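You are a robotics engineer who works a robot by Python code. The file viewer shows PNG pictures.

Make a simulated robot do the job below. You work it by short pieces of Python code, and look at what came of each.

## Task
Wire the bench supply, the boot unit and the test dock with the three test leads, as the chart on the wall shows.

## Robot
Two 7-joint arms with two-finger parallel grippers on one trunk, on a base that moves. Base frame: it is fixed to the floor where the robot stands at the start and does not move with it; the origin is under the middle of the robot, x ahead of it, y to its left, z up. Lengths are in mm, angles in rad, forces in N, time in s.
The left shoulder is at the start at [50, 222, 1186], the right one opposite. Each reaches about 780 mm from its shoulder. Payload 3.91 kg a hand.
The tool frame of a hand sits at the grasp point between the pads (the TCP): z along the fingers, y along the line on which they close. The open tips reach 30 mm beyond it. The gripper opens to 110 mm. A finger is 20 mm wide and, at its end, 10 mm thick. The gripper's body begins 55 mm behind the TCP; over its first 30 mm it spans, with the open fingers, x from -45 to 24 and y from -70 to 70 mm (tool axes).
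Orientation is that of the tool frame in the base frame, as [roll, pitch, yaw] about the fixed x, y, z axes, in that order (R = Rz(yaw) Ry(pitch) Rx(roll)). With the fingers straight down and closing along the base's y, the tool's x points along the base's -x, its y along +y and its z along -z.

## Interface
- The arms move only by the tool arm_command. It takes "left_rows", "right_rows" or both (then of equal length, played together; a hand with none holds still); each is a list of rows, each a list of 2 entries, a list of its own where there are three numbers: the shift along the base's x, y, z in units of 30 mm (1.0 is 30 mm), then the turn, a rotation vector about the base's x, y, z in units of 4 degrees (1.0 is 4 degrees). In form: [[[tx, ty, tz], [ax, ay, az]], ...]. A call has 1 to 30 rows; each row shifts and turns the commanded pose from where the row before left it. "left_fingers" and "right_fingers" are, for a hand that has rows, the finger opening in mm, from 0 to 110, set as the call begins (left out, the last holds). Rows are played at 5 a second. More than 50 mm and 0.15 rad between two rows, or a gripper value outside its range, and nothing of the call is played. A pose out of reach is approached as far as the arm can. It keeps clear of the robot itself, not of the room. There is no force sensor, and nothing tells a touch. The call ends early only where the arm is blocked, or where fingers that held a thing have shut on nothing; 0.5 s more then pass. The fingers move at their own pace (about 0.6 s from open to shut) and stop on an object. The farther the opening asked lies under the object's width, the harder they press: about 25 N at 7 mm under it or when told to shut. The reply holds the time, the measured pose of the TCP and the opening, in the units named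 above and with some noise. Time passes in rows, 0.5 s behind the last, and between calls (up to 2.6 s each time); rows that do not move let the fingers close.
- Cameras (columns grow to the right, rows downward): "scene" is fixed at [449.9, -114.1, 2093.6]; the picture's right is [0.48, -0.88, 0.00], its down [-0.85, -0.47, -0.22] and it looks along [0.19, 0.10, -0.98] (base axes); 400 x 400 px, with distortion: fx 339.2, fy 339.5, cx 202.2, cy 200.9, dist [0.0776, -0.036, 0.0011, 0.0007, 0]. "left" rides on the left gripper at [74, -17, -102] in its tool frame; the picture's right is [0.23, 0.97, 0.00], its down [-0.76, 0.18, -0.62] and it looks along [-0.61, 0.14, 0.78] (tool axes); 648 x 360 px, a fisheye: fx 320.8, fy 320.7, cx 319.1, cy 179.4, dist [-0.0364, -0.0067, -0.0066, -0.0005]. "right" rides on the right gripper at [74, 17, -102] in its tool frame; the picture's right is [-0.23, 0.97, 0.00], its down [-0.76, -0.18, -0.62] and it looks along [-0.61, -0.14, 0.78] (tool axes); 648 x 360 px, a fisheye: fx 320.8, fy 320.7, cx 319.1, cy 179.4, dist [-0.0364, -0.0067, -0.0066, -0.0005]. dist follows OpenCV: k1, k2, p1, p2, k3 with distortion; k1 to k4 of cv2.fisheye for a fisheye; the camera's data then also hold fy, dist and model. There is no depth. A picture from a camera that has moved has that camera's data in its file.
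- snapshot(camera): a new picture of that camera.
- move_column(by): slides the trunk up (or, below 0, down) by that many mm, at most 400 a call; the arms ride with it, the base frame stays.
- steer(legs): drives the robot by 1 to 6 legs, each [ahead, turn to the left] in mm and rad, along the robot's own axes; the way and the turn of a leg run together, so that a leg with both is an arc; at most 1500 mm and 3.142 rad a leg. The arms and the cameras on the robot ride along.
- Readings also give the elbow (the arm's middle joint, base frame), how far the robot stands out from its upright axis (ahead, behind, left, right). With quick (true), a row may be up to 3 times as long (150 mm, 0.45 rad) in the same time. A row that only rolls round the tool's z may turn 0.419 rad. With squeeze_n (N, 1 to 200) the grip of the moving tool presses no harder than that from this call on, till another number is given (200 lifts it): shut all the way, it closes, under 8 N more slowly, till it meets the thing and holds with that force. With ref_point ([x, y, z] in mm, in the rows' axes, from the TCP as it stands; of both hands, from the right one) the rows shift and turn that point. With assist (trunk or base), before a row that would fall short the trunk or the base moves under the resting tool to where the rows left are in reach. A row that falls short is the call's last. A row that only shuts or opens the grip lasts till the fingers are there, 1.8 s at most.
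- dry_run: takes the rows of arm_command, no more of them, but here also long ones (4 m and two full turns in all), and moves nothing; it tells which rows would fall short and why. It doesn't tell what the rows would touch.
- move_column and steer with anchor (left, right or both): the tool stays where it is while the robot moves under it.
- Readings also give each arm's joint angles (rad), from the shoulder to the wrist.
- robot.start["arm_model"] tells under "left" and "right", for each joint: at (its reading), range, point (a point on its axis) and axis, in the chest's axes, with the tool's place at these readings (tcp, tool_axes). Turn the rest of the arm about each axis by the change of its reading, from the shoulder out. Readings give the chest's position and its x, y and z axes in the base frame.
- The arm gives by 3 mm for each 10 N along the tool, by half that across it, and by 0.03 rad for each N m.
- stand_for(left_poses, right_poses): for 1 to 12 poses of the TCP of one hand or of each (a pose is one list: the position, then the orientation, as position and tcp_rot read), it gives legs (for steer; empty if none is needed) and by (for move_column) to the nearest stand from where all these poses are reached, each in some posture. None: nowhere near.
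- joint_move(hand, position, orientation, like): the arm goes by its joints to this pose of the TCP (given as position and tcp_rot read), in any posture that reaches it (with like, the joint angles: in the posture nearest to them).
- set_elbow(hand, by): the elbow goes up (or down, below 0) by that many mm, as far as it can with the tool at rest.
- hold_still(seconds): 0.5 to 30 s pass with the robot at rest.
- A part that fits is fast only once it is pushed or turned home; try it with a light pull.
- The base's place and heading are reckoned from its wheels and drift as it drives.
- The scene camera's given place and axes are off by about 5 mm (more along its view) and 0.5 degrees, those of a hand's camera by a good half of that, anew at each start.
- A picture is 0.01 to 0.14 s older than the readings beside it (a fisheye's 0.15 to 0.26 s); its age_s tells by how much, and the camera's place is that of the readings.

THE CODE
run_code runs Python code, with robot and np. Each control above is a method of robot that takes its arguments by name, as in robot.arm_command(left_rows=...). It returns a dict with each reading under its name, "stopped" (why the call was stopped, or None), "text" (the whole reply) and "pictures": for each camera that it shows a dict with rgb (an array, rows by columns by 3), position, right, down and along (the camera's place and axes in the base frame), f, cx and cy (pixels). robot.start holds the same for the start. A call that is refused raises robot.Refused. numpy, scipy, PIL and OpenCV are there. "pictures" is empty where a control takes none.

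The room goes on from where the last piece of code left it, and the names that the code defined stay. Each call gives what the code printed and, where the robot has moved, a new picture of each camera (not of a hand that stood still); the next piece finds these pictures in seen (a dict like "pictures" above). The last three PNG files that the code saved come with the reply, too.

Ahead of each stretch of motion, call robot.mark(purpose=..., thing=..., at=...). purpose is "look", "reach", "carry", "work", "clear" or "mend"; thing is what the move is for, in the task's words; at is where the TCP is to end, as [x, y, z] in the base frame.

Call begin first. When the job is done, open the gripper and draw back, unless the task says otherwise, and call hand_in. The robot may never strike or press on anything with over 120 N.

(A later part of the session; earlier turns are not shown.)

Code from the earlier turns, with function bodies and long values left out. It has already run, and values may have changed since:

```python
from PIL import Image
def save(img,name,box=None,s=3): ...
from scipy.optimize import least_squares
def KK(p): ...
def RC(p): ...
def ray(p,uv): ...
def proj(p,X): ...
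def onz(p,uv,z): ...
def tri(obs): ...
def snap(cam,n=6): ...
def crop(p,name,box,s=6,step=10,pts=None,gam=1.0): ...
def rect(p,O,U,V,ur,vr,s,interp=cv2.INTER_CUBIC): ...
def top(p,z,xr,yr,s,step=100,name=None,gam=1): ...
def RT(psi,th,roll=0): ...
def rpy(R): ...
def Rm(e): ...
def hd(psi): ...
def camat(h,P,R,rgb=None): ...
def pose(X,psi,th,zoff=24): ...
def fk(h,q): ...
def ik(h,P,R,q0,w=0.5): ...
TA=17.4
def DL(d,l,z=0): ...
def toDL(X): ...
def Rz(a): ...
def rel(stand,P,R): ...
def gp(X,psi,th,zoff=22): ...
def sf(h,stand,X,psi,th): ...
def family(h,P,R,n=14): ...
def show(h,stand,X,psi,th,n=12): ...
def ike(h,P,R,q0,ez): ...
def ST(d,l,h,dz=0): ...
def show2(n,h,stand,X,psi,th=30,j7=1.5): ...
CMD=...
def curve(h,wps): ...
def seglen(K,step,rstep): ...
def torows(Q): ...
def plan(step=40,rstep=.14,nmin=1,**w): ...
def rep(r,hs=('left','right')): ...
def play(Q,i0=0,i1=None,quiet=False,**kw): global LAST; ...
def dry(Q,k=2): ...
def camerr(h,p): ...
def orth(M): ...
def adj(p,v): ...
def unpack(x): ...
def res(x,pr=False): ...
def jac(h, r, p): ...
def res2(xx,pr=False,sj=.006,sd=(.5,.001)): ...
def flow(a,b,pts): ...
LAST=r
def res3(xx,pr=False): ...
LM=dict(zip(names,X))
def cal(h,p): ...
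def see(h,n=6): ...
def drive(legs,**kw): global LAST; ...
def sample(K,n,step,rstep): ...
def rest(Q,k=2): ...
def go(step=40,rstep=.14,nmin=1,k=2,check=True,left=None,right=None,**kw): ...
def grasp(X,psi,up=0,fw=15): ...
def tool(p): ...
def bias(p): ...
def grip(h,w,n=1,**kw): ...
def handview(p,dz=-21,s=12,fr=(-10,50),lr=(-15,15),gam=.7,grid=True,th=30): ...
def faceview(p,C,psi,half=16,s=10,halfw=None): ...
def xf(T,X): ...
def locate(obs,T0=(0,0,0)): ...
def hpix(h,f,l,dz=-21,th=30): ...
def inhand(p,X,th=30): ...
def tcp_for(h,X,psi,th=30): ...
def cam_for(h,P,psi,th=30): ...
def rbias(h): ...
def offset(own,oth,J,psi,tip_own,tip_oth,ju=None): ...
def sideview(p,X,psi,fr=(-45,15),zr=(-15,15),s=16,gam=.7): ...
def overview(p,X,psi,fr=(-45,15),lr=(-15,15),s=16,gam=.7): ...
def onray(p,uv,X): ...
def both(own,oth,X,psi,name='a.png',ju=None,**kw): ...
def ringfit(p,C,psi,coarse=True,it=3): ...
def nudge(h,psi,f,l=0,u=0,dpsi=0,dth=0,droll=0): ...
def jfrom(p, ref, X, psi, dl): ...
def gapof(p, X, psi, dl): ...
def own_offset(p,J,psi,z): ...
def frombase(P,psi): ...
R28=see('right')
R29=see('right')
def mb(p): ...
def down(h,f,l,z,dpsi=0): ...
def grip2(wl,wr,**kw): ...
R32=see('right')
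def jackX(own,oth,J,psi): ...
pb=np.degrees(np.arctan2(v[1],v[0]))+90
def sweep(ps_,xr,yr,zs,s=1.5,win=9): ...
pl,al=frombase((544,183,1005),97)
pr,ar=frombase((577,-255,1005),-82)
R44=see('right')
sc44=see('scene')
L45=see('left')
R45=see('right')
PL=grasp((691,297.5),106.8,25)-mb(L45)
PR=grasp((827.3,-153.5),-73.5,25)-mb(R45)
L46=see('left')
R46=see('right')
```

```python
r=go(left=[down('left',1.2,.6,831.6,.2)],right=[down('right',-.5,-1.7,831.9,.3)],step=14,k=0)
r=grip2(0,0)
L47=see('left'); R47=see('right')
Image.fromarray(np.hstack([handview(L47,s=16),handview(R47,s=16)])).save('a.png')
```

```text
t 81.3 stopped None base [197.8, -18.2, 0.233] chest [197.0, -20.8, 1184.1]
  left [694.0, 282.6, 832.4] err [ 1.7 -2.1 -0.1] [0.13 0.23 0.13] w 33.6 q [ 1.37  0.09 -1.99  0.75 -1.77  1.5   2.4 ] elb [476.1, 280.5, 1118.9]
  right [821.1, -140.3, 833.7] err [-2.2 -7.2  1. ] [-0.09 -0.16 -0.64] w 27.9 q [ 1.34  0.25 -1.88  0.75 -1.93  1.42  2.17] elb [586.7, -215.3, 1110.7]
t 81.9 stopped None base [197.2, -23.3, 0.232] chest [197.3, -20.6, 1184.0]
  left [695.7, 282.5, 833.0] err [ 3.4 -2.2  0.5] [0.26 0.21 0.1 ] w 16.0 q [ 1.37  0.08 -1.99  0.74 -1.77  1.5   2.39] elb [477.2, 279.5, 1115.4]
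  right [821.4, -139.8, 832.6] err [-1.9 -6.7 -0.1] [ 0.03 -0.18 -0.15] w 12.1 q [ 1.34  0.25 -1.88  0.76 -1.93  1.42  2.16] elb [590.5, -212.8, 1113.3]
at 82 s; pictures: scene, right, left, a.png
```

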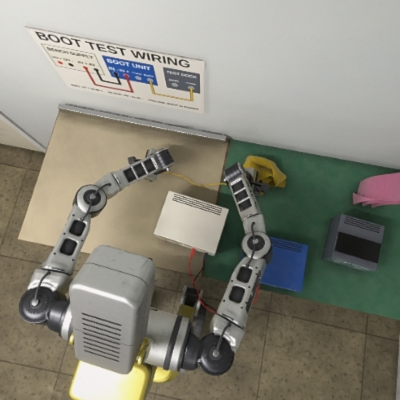

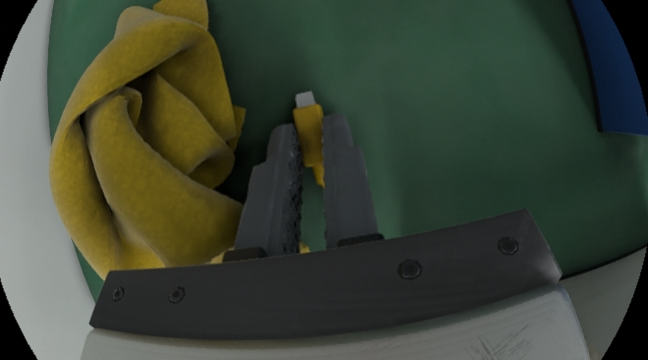

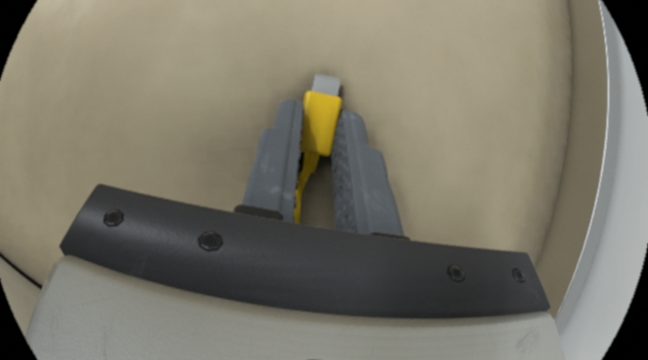

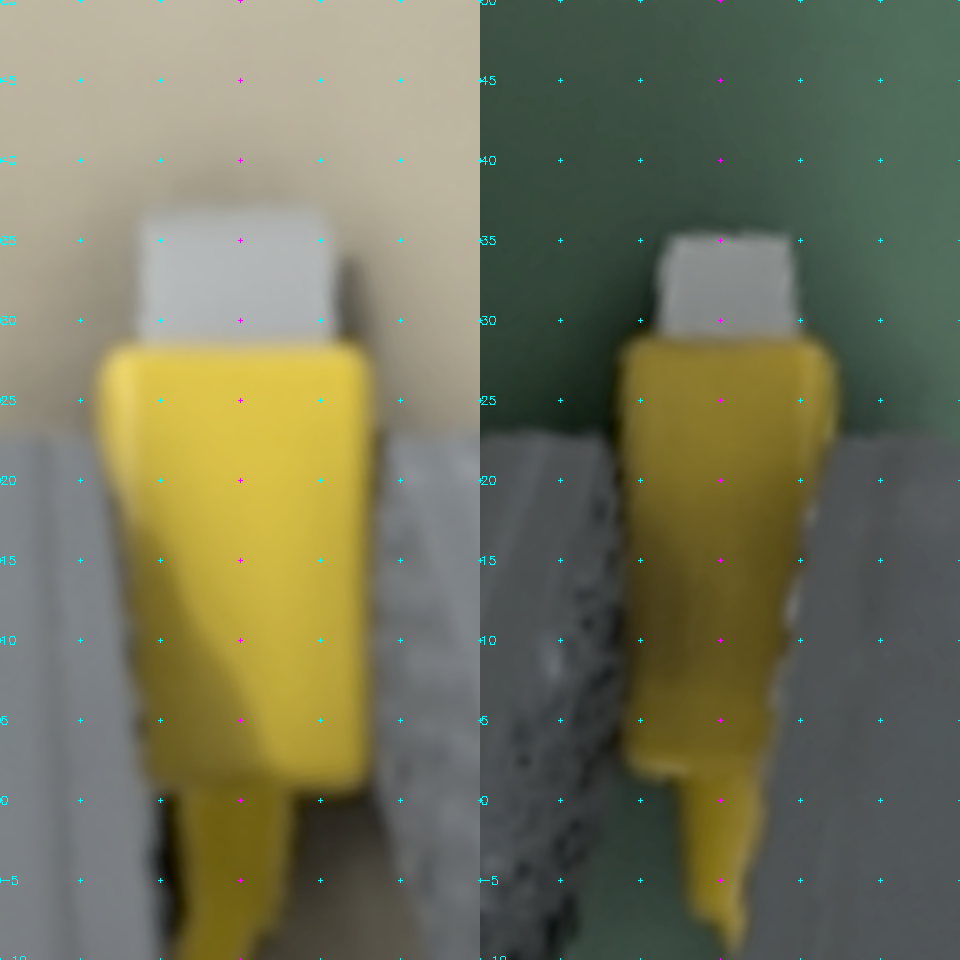

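```python
print('chair feet',[toDL(x).round() for x in onz(R44,[(581,100),(608,63),(608,160),(632,120)],0)])
pl,al=frombase((410,110,1115),20); pr,ar=frombase((520,-150,1115),15)
robot.mark(purpose='carry',thing='yellow test lead to BOOT and POWER',at=[515,-410,870])
r=go(left=[(CMD['left']['P']+[2,-8,50],104,30),(CMD['left']['P']+[-10,-45,190],76,30),(pl,al,30)],right=[(CMD['right']['P']+[-4,6,55],-71,30),(CMD['right']['P']+[-30,35,190],-32,30),(pr,ar,30)],k=1)
L48=see('left'); R48=see('right')
Image.fromarray(np.hstack([handview(L48,s=16),handview(R48,s=16)])).save('a.png')
def simlegs(b,legs,n=20):
    x,y,a=b; out=[]
    for s_,t in legs:
        for i in range(n):
            x+=s_/n*np.cos(a+t/n/2); y+=s_/n*np.sin(a+t/n/2); a+=t/n; out.append((x,y,a))
    return np.array(out)
b=(197.3,-20.6,.232); G=DL(-30,-480); ga=np.radians(-20+TA)
mk=lambda v:[[-200,v[0]],[v[1],0],[-40,ga-b[2]-v[0]]]
s=least_squares(lambda v:simlegs(b,mk(v))[-1,:2]-G[:2],[1.3,-250]); legs=mk(s.x); print(legs)
tr=simlegs(b,legs)
for x,y,a in tr[::5]: print(toDL(np.array([x,y,0]))[:2].round(),round(np.degrees(a)-TA),[toDL(np.array([x,y,0])+Rz(np.degrees(a))@c)[:2].round() for c in([60,-180,0],[-80,-190,0],[-290,-150,0])])
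```

```text
chair feet [array([-588., -174.,    0.]), array([-924., -238.,    0.]), array([-652.,  156.,    0.]), array([-979.,   90.,    0.])]
t 85.7 stopped None base [197.2, -23.3, 0.232] chest [197.5, -20.4, 1184.3]
  left [571.8, 177.2, 1114.6] err [ 0.9 -0.8 -0.4] [ 0.11 -0.02 -0.13] w 16.0 q [ 2.04  0.55 -1.71  2.12 -1.67  1.62  1.88] elb [397.6, 395.5, 1301.8]
  right [735.9, -54.9, 1117.3] err [-1.9 -5.2  2.3] [ 0.24 -0.29 -0.52] w 12.2 q [ 1.9   0.79 -1.67  1.84 -1.7   1.27  0.84] elb [550.4, -369.5, 1253.4]
[[-200, np.float64(1.4948439595076115)], [np.float64(-272.61812646789866), 0], [-40, np.float64(-1.7722225200594641)]]
[172. -78.] 0 [array([ 233., -258.]), array([  93., -269.]), array([-117., -229.])]
[123. -88.] 22 [array([ 245., -233.]), array([ 119., -294.]), array([ -91., -334.])]
[  81. -114.] 43 [array([ 248., -205.]), array([ 152., -308.]), array([ -29., -422.])]
[  52. -154.] 64 [array([ 240., -178.]), array([ 189., -309.]), array([  62., -481.])]
[  38. -206.] 82 [array([ 225., -173.]), array([ 214., -313.]), array([ 144., -515.])]
[  28. -273.] 82 [array([ 215., -240.]), array([ 204., -380.]), array([ 134., -582.])]
[  18. -341.] 82 [array([ 205., -308.]), array([ 194., -448.]), array([ 124., -650.])]
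[   8. -408.] 82 [array([ 195., -375.]), array([ 184., -515.]), array([ 114., -717.])]
[  -0. -464.] 76 [array([ 189., -448.]), array([ 166., -586.]), array([  78., -781.])]
[  -5. -473.] 51 [array([ 173., -539.]), array([  93., -655.]), array([ -70., -793.])]
[ -12. -479.] 26 [array([ 120., -615.]), array([  -2., -685.]), array([-209., -740.])]
[ -22. -481.] 0 [array([  39., -661.]), array([-101., -672.]), array([-311., -633.])]
at 86 s; pictures: scene, right, left, a.png
```

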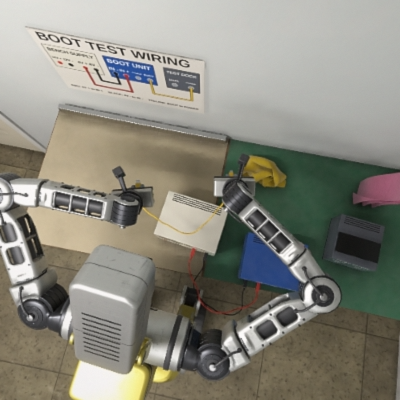

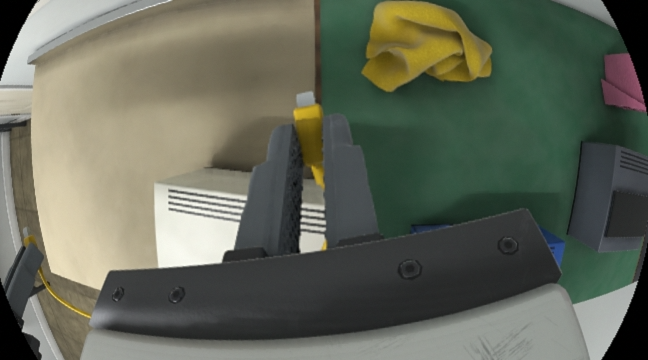

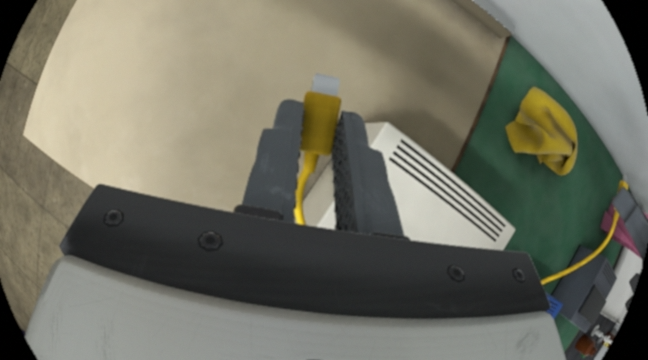

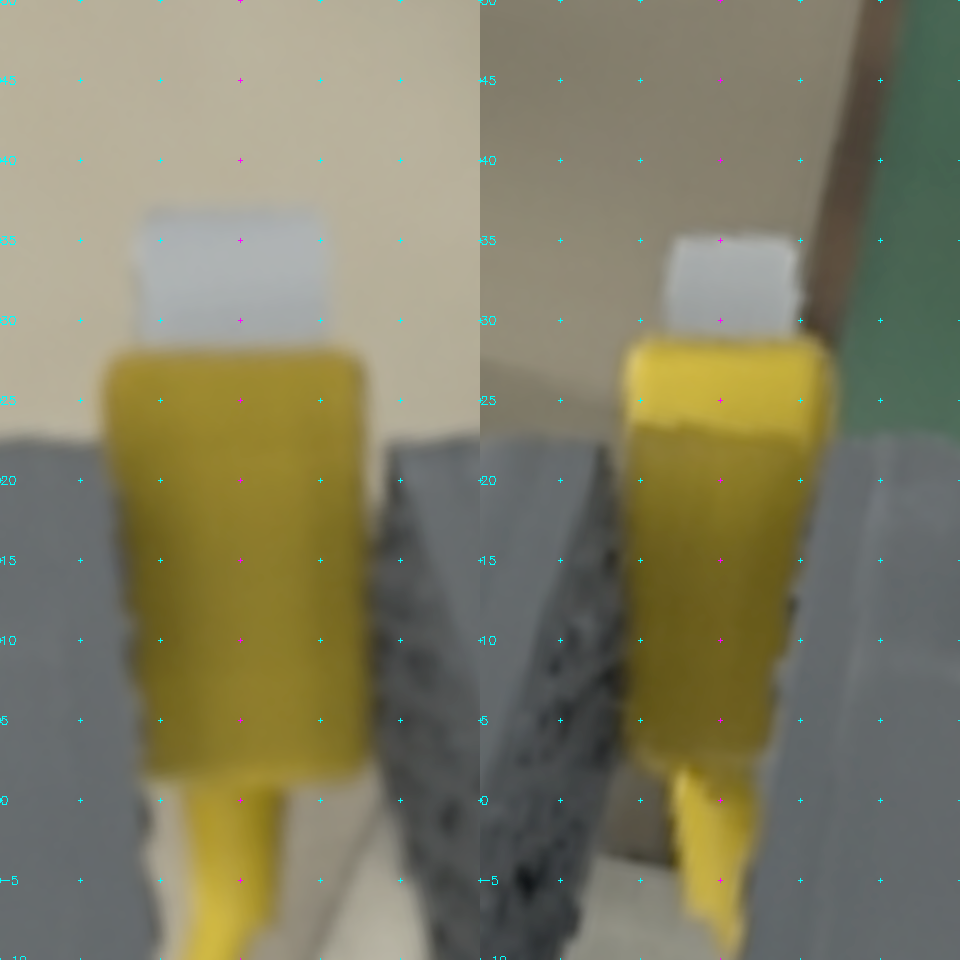

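```python
r=drive([[-200,1.49],[-270,0],[-40,-1.77]])
L49=see('left'); R49=see('right')
Image.fromarray(np.vstack([crop(p,None,(100,0,640,200),3,step=20,pts=[proj(p,v) for v in LM.values()]) for p in(L49,R49)])).save('a.png')
```

```text
t 96.3 stopped None base [108.2, -460.0, -0.096] chest [108.8, -460.5, 1184.4]
  left [526.6, -391.5, 1114.8] err [-0.3 -1.7 -0.2] [ 0.13 -0.17 -0.02] w 16.0 q [ 2.04  0.55 -1.71  2.12 -1.67  1.62  1.88] elb [431.5, -129.5, 1301.5]
  right [606.9, -665.9, 1116.2] err [-4.5 -6.7  1.2] [ 0.17 -0.23 -0.49] w 12.1 q [ 1.9   0.79 -1.67  1.84 -1.7   1.27  0.84] elb [331.0, -904.4, 1256.5]
at 96 s; pictures: scene, right, left, a.png
```

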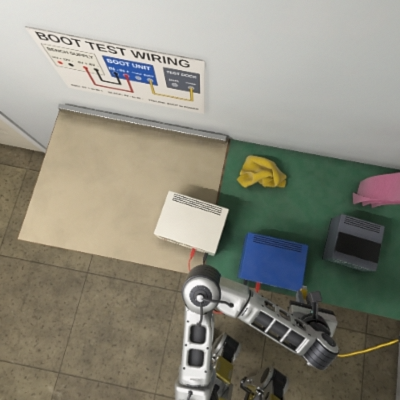

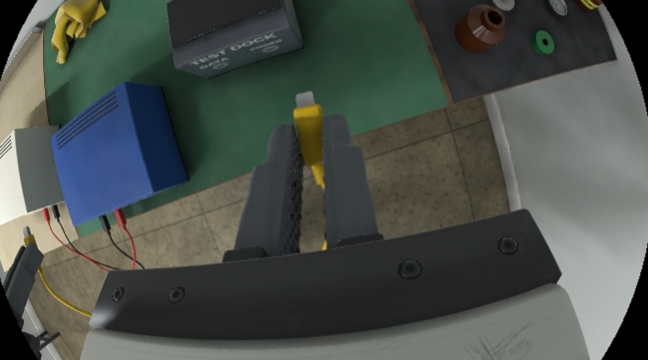

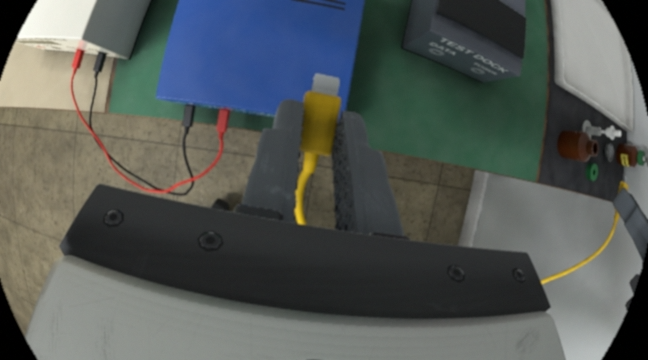

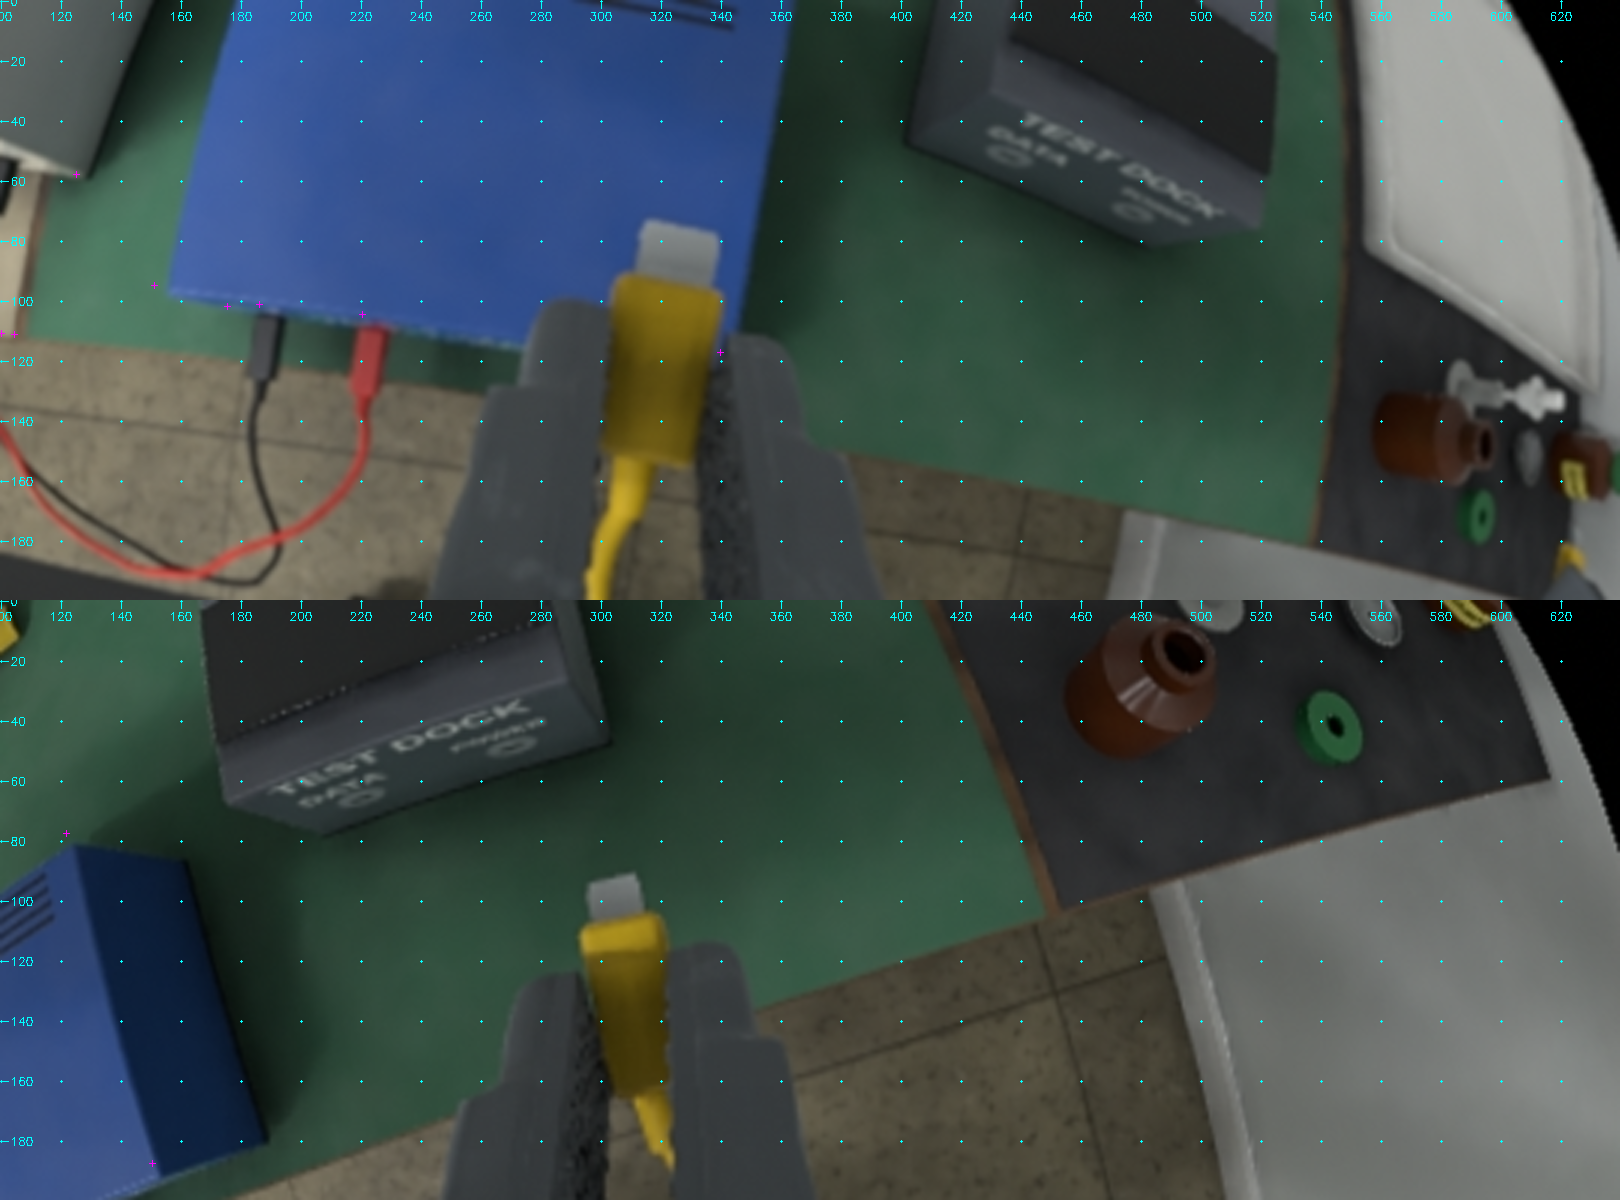

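```python
a=onz(L49,(156,98),900); b_=onz(R49,(153.5,192),900); c=onz(R49,(124.5,81),900); print(a,b_,c,np.degrees(np.arctan2((b_-a)[1],(b_-a)[0]))+90,np.degrees(np.arctan2((c-b_)[1],(c-b_)[0])))
print(onz(L49,[(189.5,104),(224,108)],847))
JD,e=tri([(L49,(436,51)),(R49,(220.3,65.3))]); JP,e2=tri([(L49,(477.3,70)),(R49,(270,48.7))]); print(JD,e,JP,e2)
v=JP-JD; pd=np.degrees(np.arctan2(v[1],v[0]))+90; print(pd,np.linalg.norm(v))
pb=np.degrees(np.arctan2((b_-a)[1],(b_-a)[0]))+90
JB=onz(L49,(224,108),847)+107.8*hd(pb-90); JB[2]=843.3; print(JB,Rz(-pb)@(JB-b_))
TIP={'left':np.array([37.3,0,-25.5]),'right':np.array([35.7,-.4,-26.])}
PL=tcp_for('left',JB-6*hd(pb),pb)
for back,lat,z in((70,190,868),(90,190,868),(90,210,860),(110,190,868)):
    P=JB-back*hd(pb)+lat*hd(pb-90); P[2]=z; print(back,lat,z,toDL(P),proj(cam_for('right',P,pd),[JB,JB-30*hd(pb)]).ravel(),proj(cam_for('left',PL,pb),P+30*hd(pd)-[0,0,25]))
```

```text
[ 504.666 -228.539  900.   ] [ 561.803 -426.98   900.   ] [ 714.661 -384.968  900.   ] 16.06262034687181 15.367850494906927
[[ 510.877 -253.126  847.   ]
 [ 523.854 -296.811  847.   ]]
[ 722.268 -510.581  842.585] [ 0.086 -0.27   0.118  0.248] [ 735.615 -581.47   843.396] [ 0.099 -0.266  0.094  0.23 ]
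10.662694350825305 72.13958380981866
[ 553.681 -400.403  843.3  ] [ -0.451  27.787 -56.7  ]
70 190 868 [ 334.193 -735.968  868.   ] [ 49.557 152.399  58.186 190.643] [570.63  205.854]
90 190 868 [ 314.198 -735.501  868.   ] [ 45.497 127.7    52.093 165.029] [563.542 231.922]
90 210 860 [ 313.731 -755.496  860.   ] [ 28.734 137.938  35.009 174.256] [569.344 231.03 ]
110 190 868 [ 294.204 -735.035  868.   ] [ 42.732 103.985  47.36  139.943] [555.405 257.258]
at 96 s; pictures: none, as the robot has not moved
```

```python
PL=tcp_for('left',JB-6*hd(pb),pb)-mb(L49); PR=JB-75*hd(pb)+200*hd(pb-90); PR[2]=869; PR-=mb(R49)
robot.mark(purpose='carry',thing='yellow test lead to BOOT',at=list(PL))
r=go(left=[(PL-10*hd(pb)+[0,5,100],pb,30),(PL-8*hd(pb)+[0,0,20],pb,30),(PL,pb,30)],right=[(PR,pd+.4,30)])
L50=see('left',10); R50=see('right',10)
X,ju=jackX(L50,R50,JB,pb); both(L50,R50,X,pb,s=20,ju=ju);
```

```text
t 98.5 stopped None base [108.2, -460.0, -0.096] chest [109.2, -460.0, 1185.2]
  left [513.8, -413.1, 868.5] err [ 1.5 -2.1 -0.5] [ 0.22 -0.14 -0.03] w 16.0 q [ 1.55  0.33 -2.1   2.01 -2.29  1.41  2.27] elb [474.0, -189.7, 1170.3]
  right [537.2, -612.8, 868.4] err [-4.4 -6.6  0.6] [ 0.09 -0.3  -0.68] w 12.1 q [ 1.4   0.7  -1.93  2.02 -2.46  1.05  1.37] elb [355.1, -885.2, 1139.0]
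jack [ 551.679 -399.33   855.378] [ 0.4 -1.   0.9  1.8] in hand [ 39.993   0.257 -13.769]
side slope -0.6119302690988667
at 99 s; pictures: scene, right, left, a.png
```

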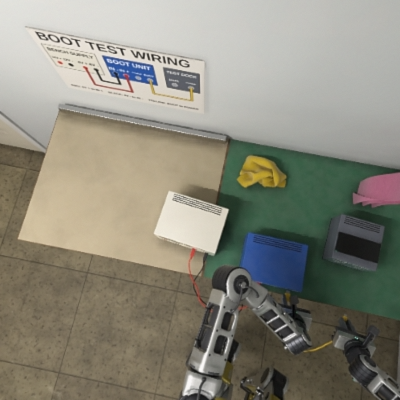

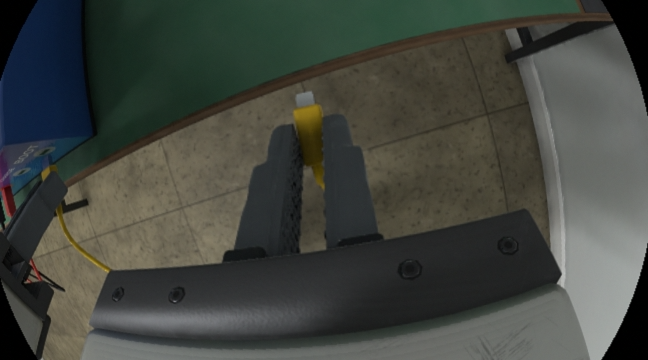

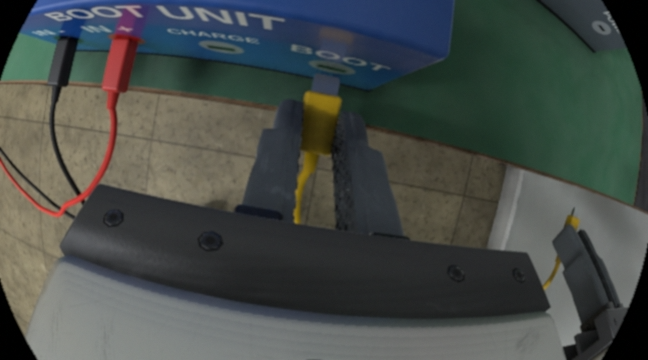

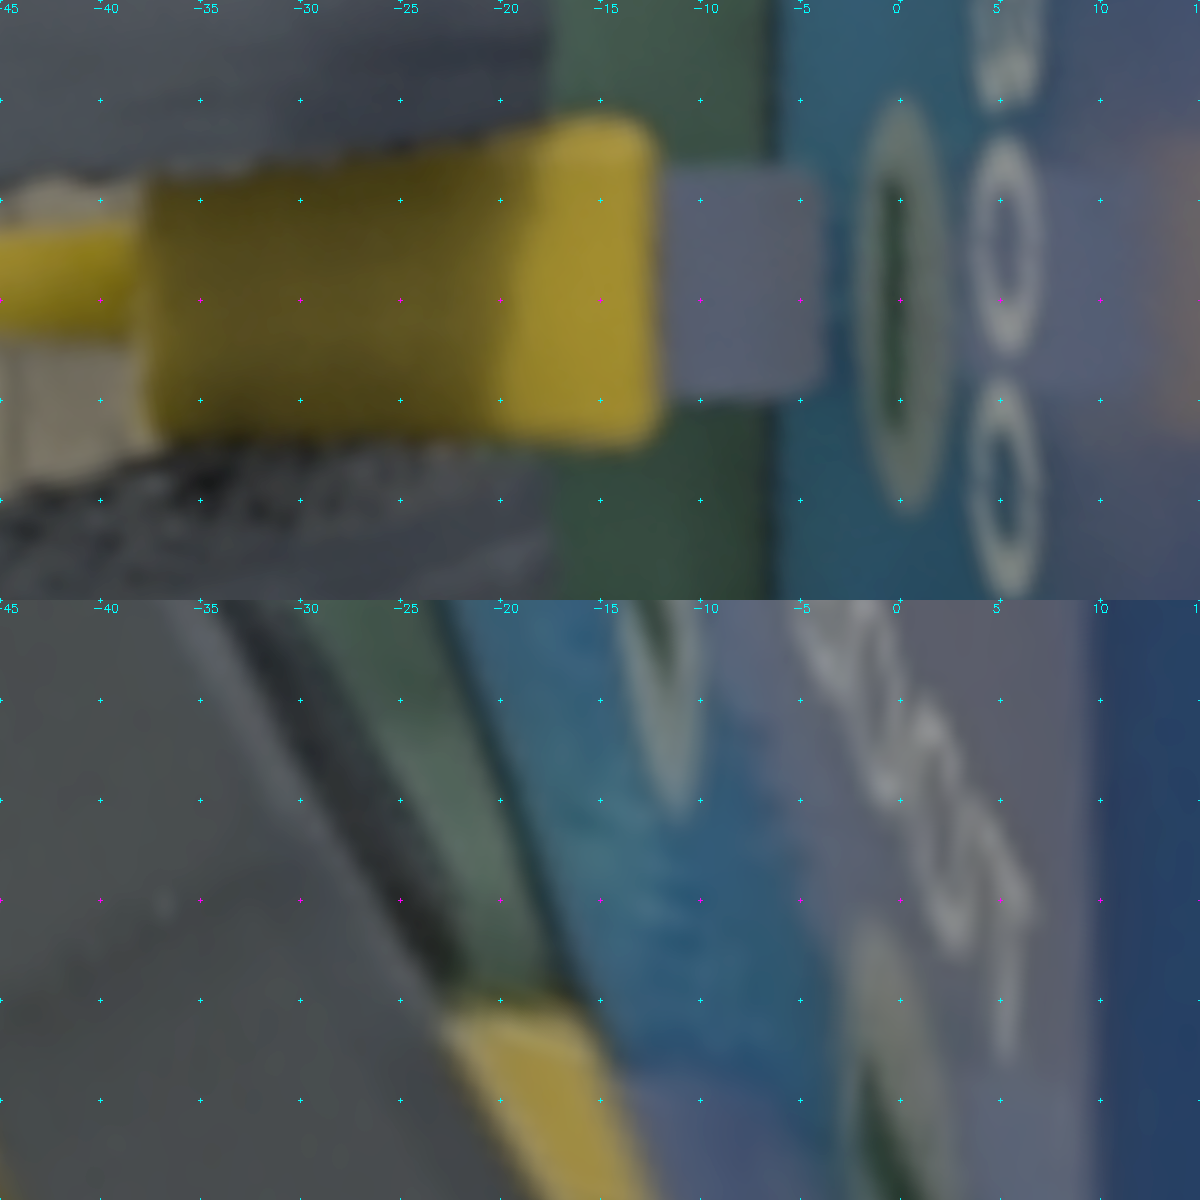

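```python
def jackX2(own,oth,J,psi):
    ju=[ringfit(p,J,psi,coarse=False,it=6)[0] for p in(own,oth)]; X,e=tri(list(zip((own,oth),ju))); print('jack',X,e.round(1),'in hand',inhand(own,X)); v=Rz(-psi)@(X-oth['position']); print('side slope',v[2]/v[1],'fwd slope',v[0]/v[1]); return X,ju
J=onz(L50,ju[0],843.3); X,ju=jackX2(L50,R50,J,pb); both(L50,R50,X,pb,s=22,ju=ju,fr=(-40,10));
N=onz(L50,ringfit(L50,X+53.4*hd(pb+90),pb,coarse=False,it=6)[0],X[2]); v=onz(L50,ju[0],X[2])-N; print(np.linalg.norm(v),np.degrees(np.arctan2(v[1],v[0]))+90,pb,bias(L50))
Pt,Rt=tool(R50); Y=Pt+Rt@RT(0,30).T@TIP['right']
Image.fromarray(np.vstack([sideview(R50,X,pb,fr=(-60,10),zr=(-20,20),s=14),sideview(L50,Y,pd,fr=(-60,10),zr=(-20,20),s=14)])).save('b.png')
Image.fromarray(handview(L50,-25,s=8,lr=(-40,140),fr=(10,70))).save('c.png')
```

```text
jack [ 553.928 -399.957  843.07 ] [-0.2  0.5 -0.4 -0.8] in hand [ 41.959  -1.018 -26.077]
side slope -0.6709508405598794 fwd slope 0.29303676608988954
53.57216844435454 15.762183292394951 16.06262034687181 (array([1.043, 0.345, 0.069]), array([ 0.265, -0.039, -0.038]))
at 99 s; pictures: a.png, b.png, c.png
```

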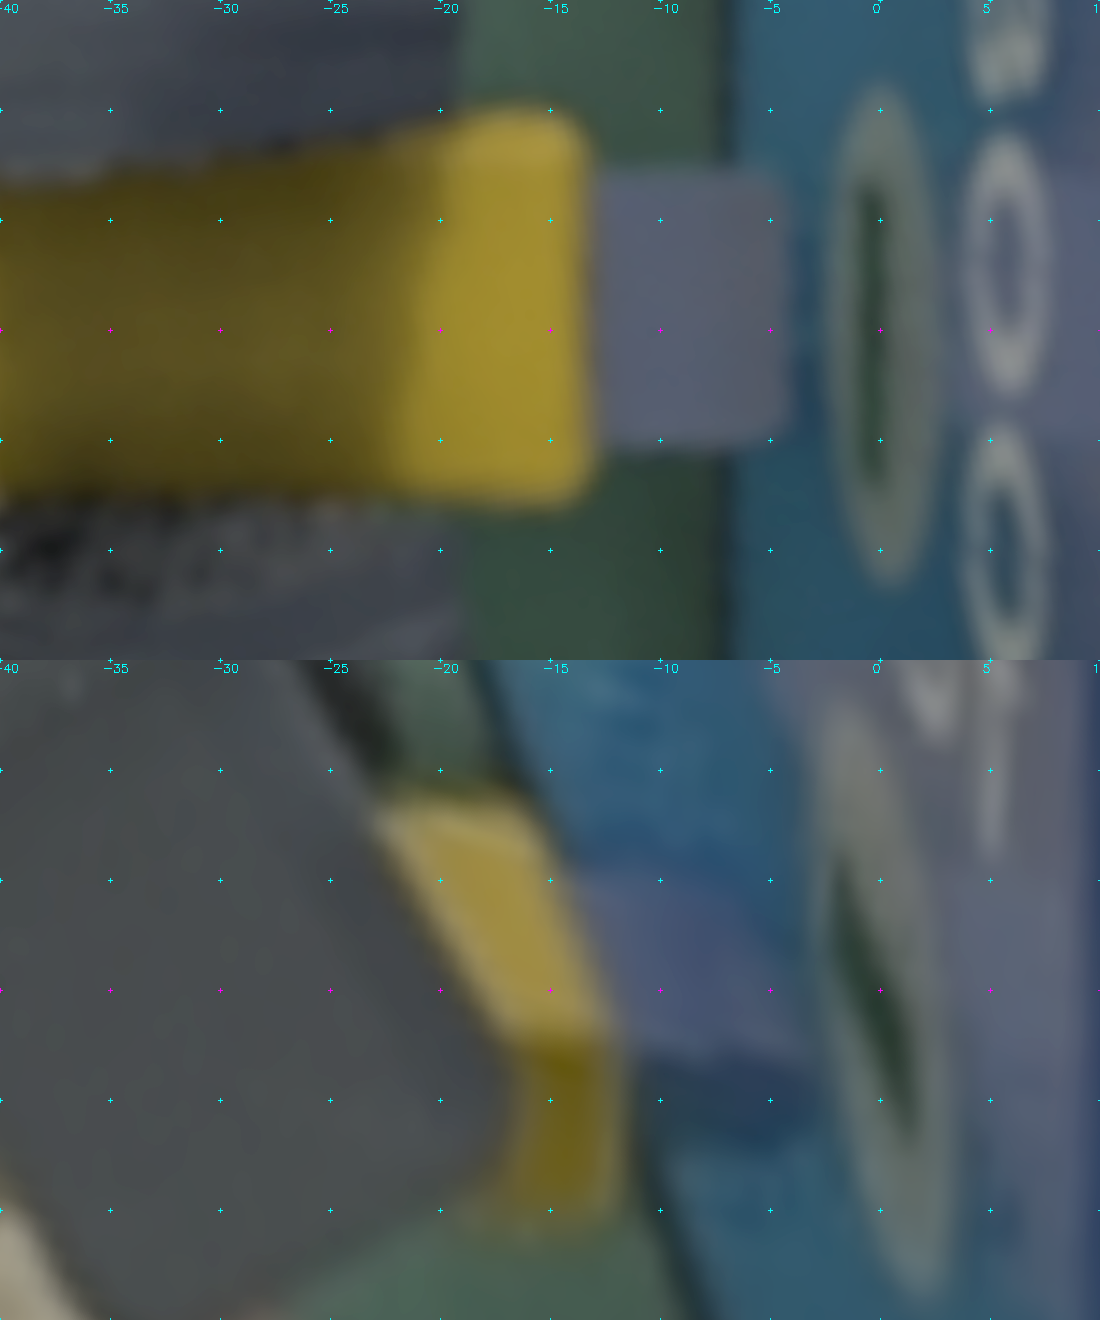

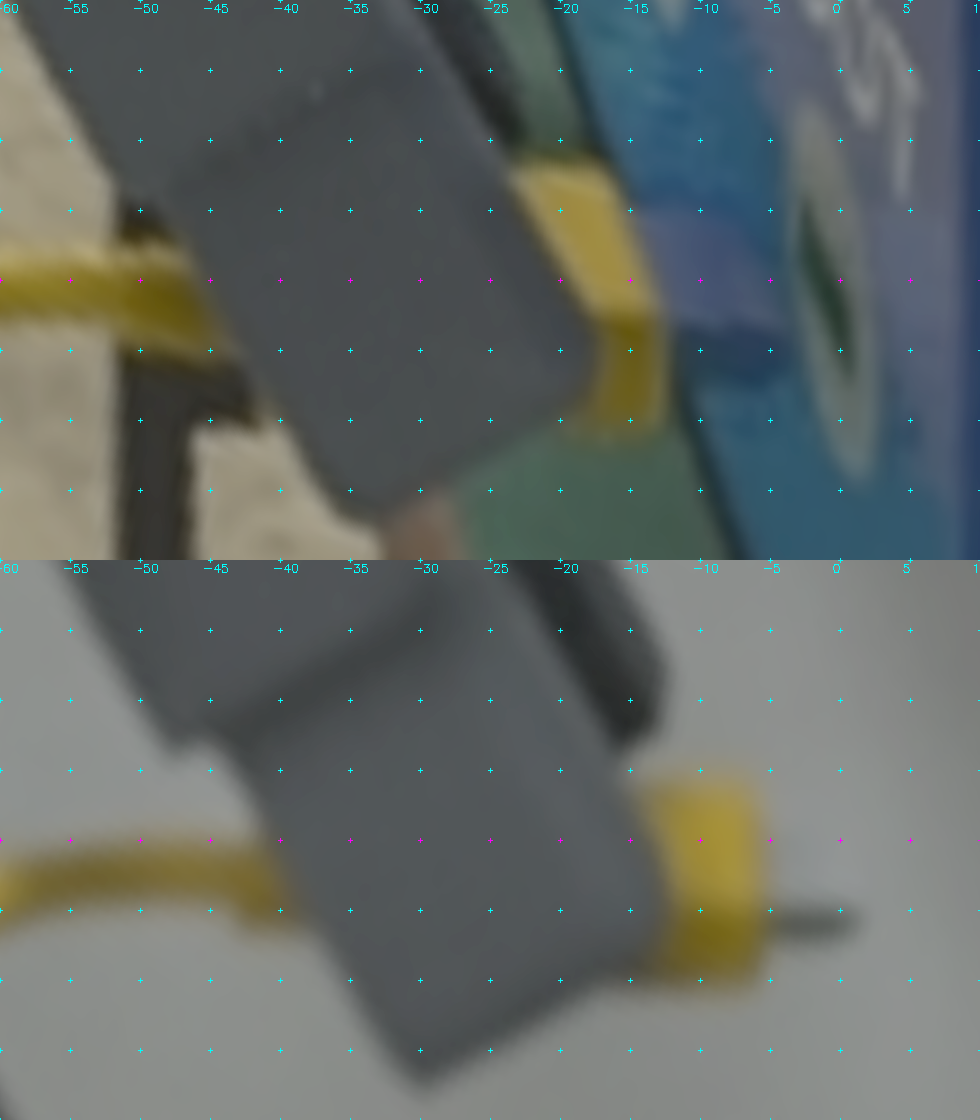

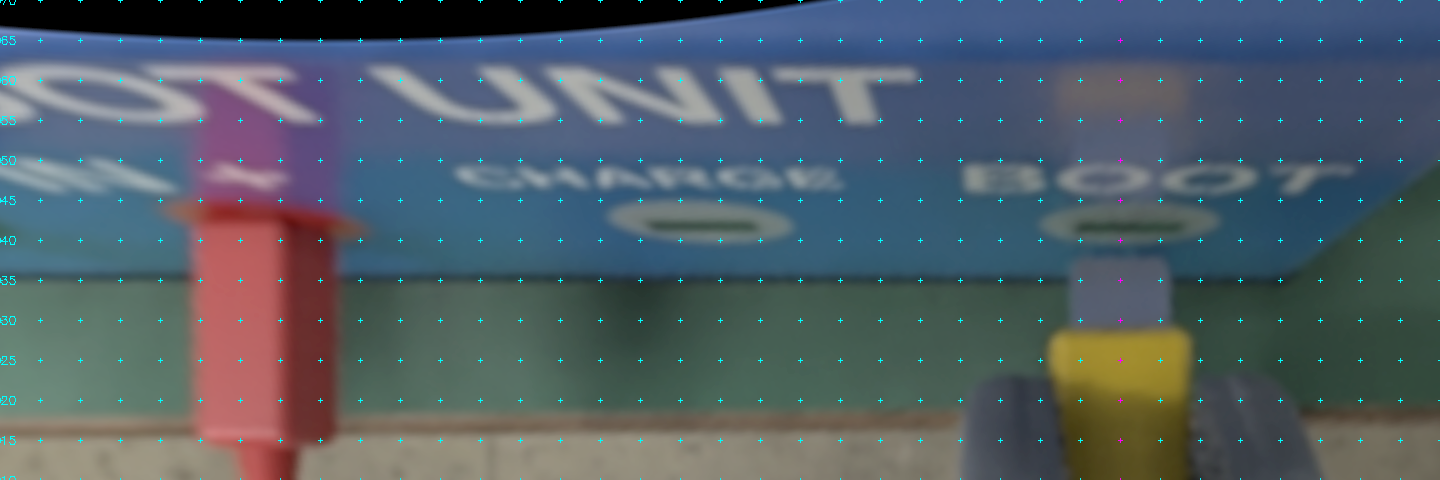

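```python
pb=15.85
w=nudge('left',pb,2.3,-1.1,1.4,-.2)
robot.mark(purpose='work',thing='yellow test lead into BOOT',at=list(w[0]+11*hd(pb)))
r=go(left=[w],nmin=2,k=2)
L51=see('left',10); R51=see('right',10)
X,ju=jackX2(L51,R51,X,pb); both(L51,R51,X,pb,s=22,ju=ju,fr=(-40,10));
```

```text
t 99.6 stopped None base [108.2, -460.0, -0.096] chest [109.2, -459.9, 1185.2]
  left [516.5, -413.4, 870.3] err [ 1.8 -2.1 -0.1] [ 0.19 -0.03  0.11] w 16.0 q [ 1.55  0.33 -2.1   2.   -2.28  1.41  2.26] elb [473.2, -191.9, 1166.9]
  right [536.0, -612.3, 869.8] err [-5.6 -6.1  2. ] [ 0.09 -0.3  -0.68] w 12.1 q [ 1.4   0.7  -1.93  2.02 -2.46  1.05  1.37] elb [355.1, -886.3, 1138.3]
jack [ 554.386 -401.542  843.858] [-0.3  0.9 -0.7 -1.4] in hand [ 40.515   0.335 -26.6  ]
side slope -0.6726580948313798 fwd slope 0.29073264790862857
at 100 s; pictures: scene, a.png
```

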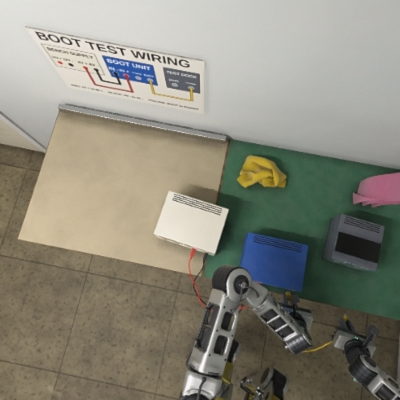

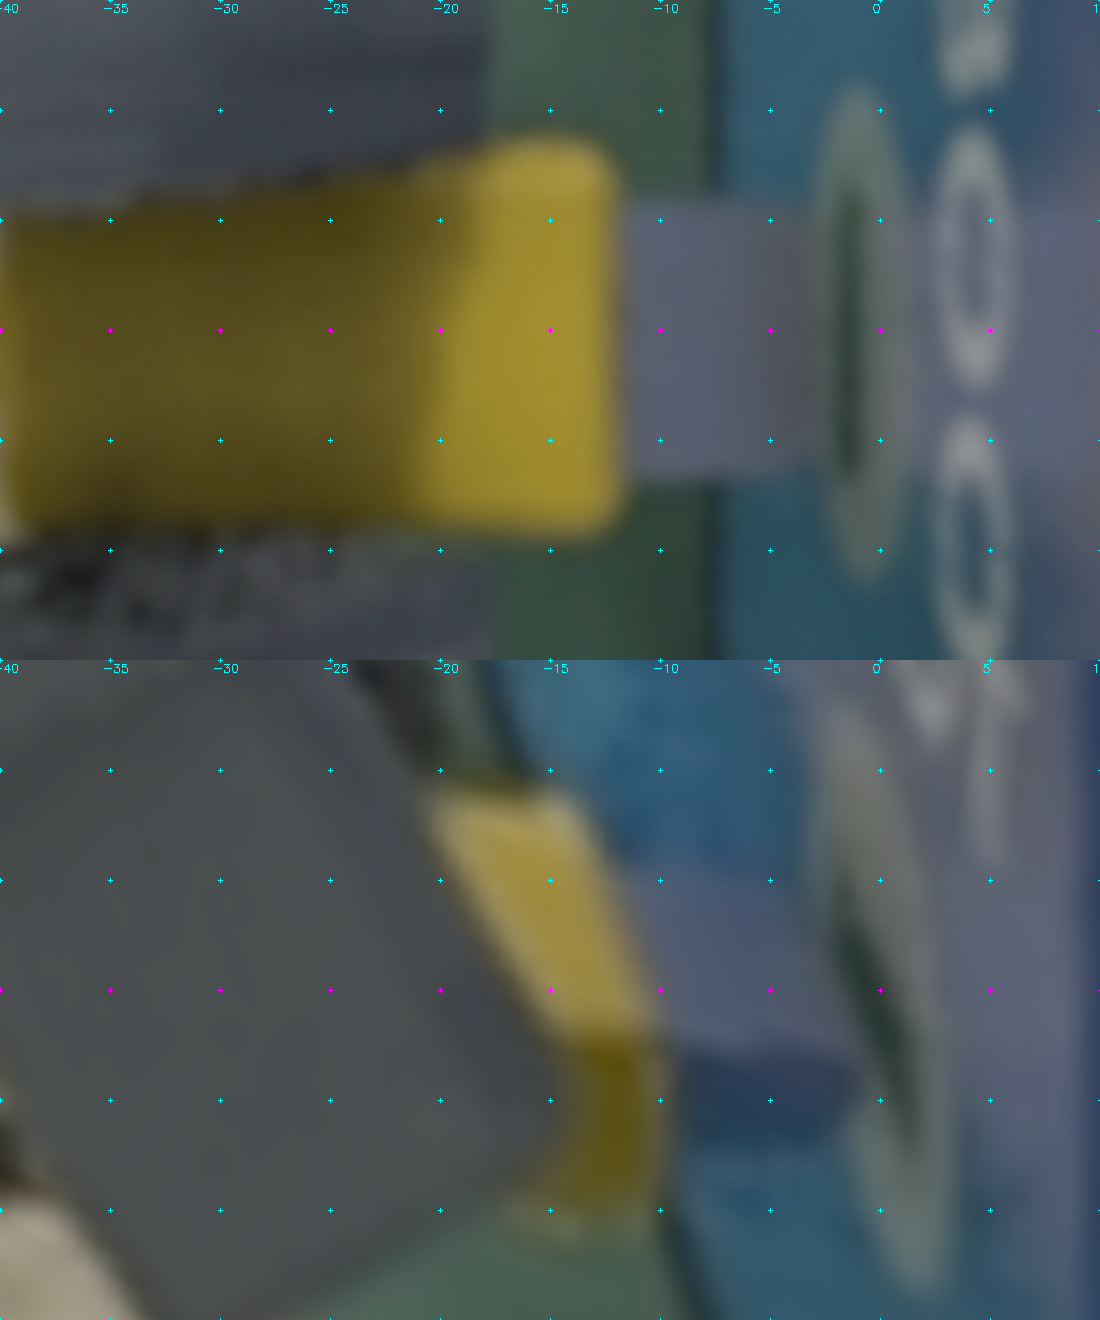

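```python
r=go(left=[nudge('left',pb,7.5,.15,.15)],step=3,k=1)
L52=see('left',10); R52=see('right',10); ju_o=ju[1]
def nring(p,X,psi,dl):
    P,R=tool(p); uv,_=ringfit(p,X+dl*hd(psi+90),psi,coarse=False,it=8); N=onz(p,uv,(P+R@RT(0,30).T@TIP[p['h']])[2])-dl*hd(psi+90); return inhand(p,N),proj(p,N)
TIP['left']=np.array([37.5,0,-26.5])
X=X-.9*hd(pb)
for p in(L51,L52): print(nring(p,X,pb,53.6)[0])
both(L52,R52,X,pb,s=22,ju=[nring(L52,X,pb,53.6)[1],ju_o],fr=(-40,10));
Image.fromarray(np.vstack([handview(p,-26.5,s=8,lr=(-40,140),fr=(-5,60)) for p in(L51,L52)])).save('b.png')
```

```text
t 100.7 stopped None base [108.2, -460.0, -0.096] chest [108.8, -460.1, 1185.2]
  left [519.9, -412.4, 870.4] err [-2.  -3.3 -0.1] [ 0.07  0.05 -0.  ] w 16.0 q [ 1.56  0.34 -2.1   2.   -2.28  1.4   2.24] elb [472.4, -186.8, 1170.8]
  right [536.2, -613.2, 869.7] err [-5.4 -7.   1.9] [ 0.09 -0.3  -0.68] w 12.1 q [ 1.4   0.7  -1.93  2.02 -2.46  1.05  1.37] elb [355.1, -886.3, 1138.3]
[ 40.118  -0.111 -26.505]
[ 35.988   0.009 -26.506]
at 101 s; pictures: scene, left, a.png, b.png
```

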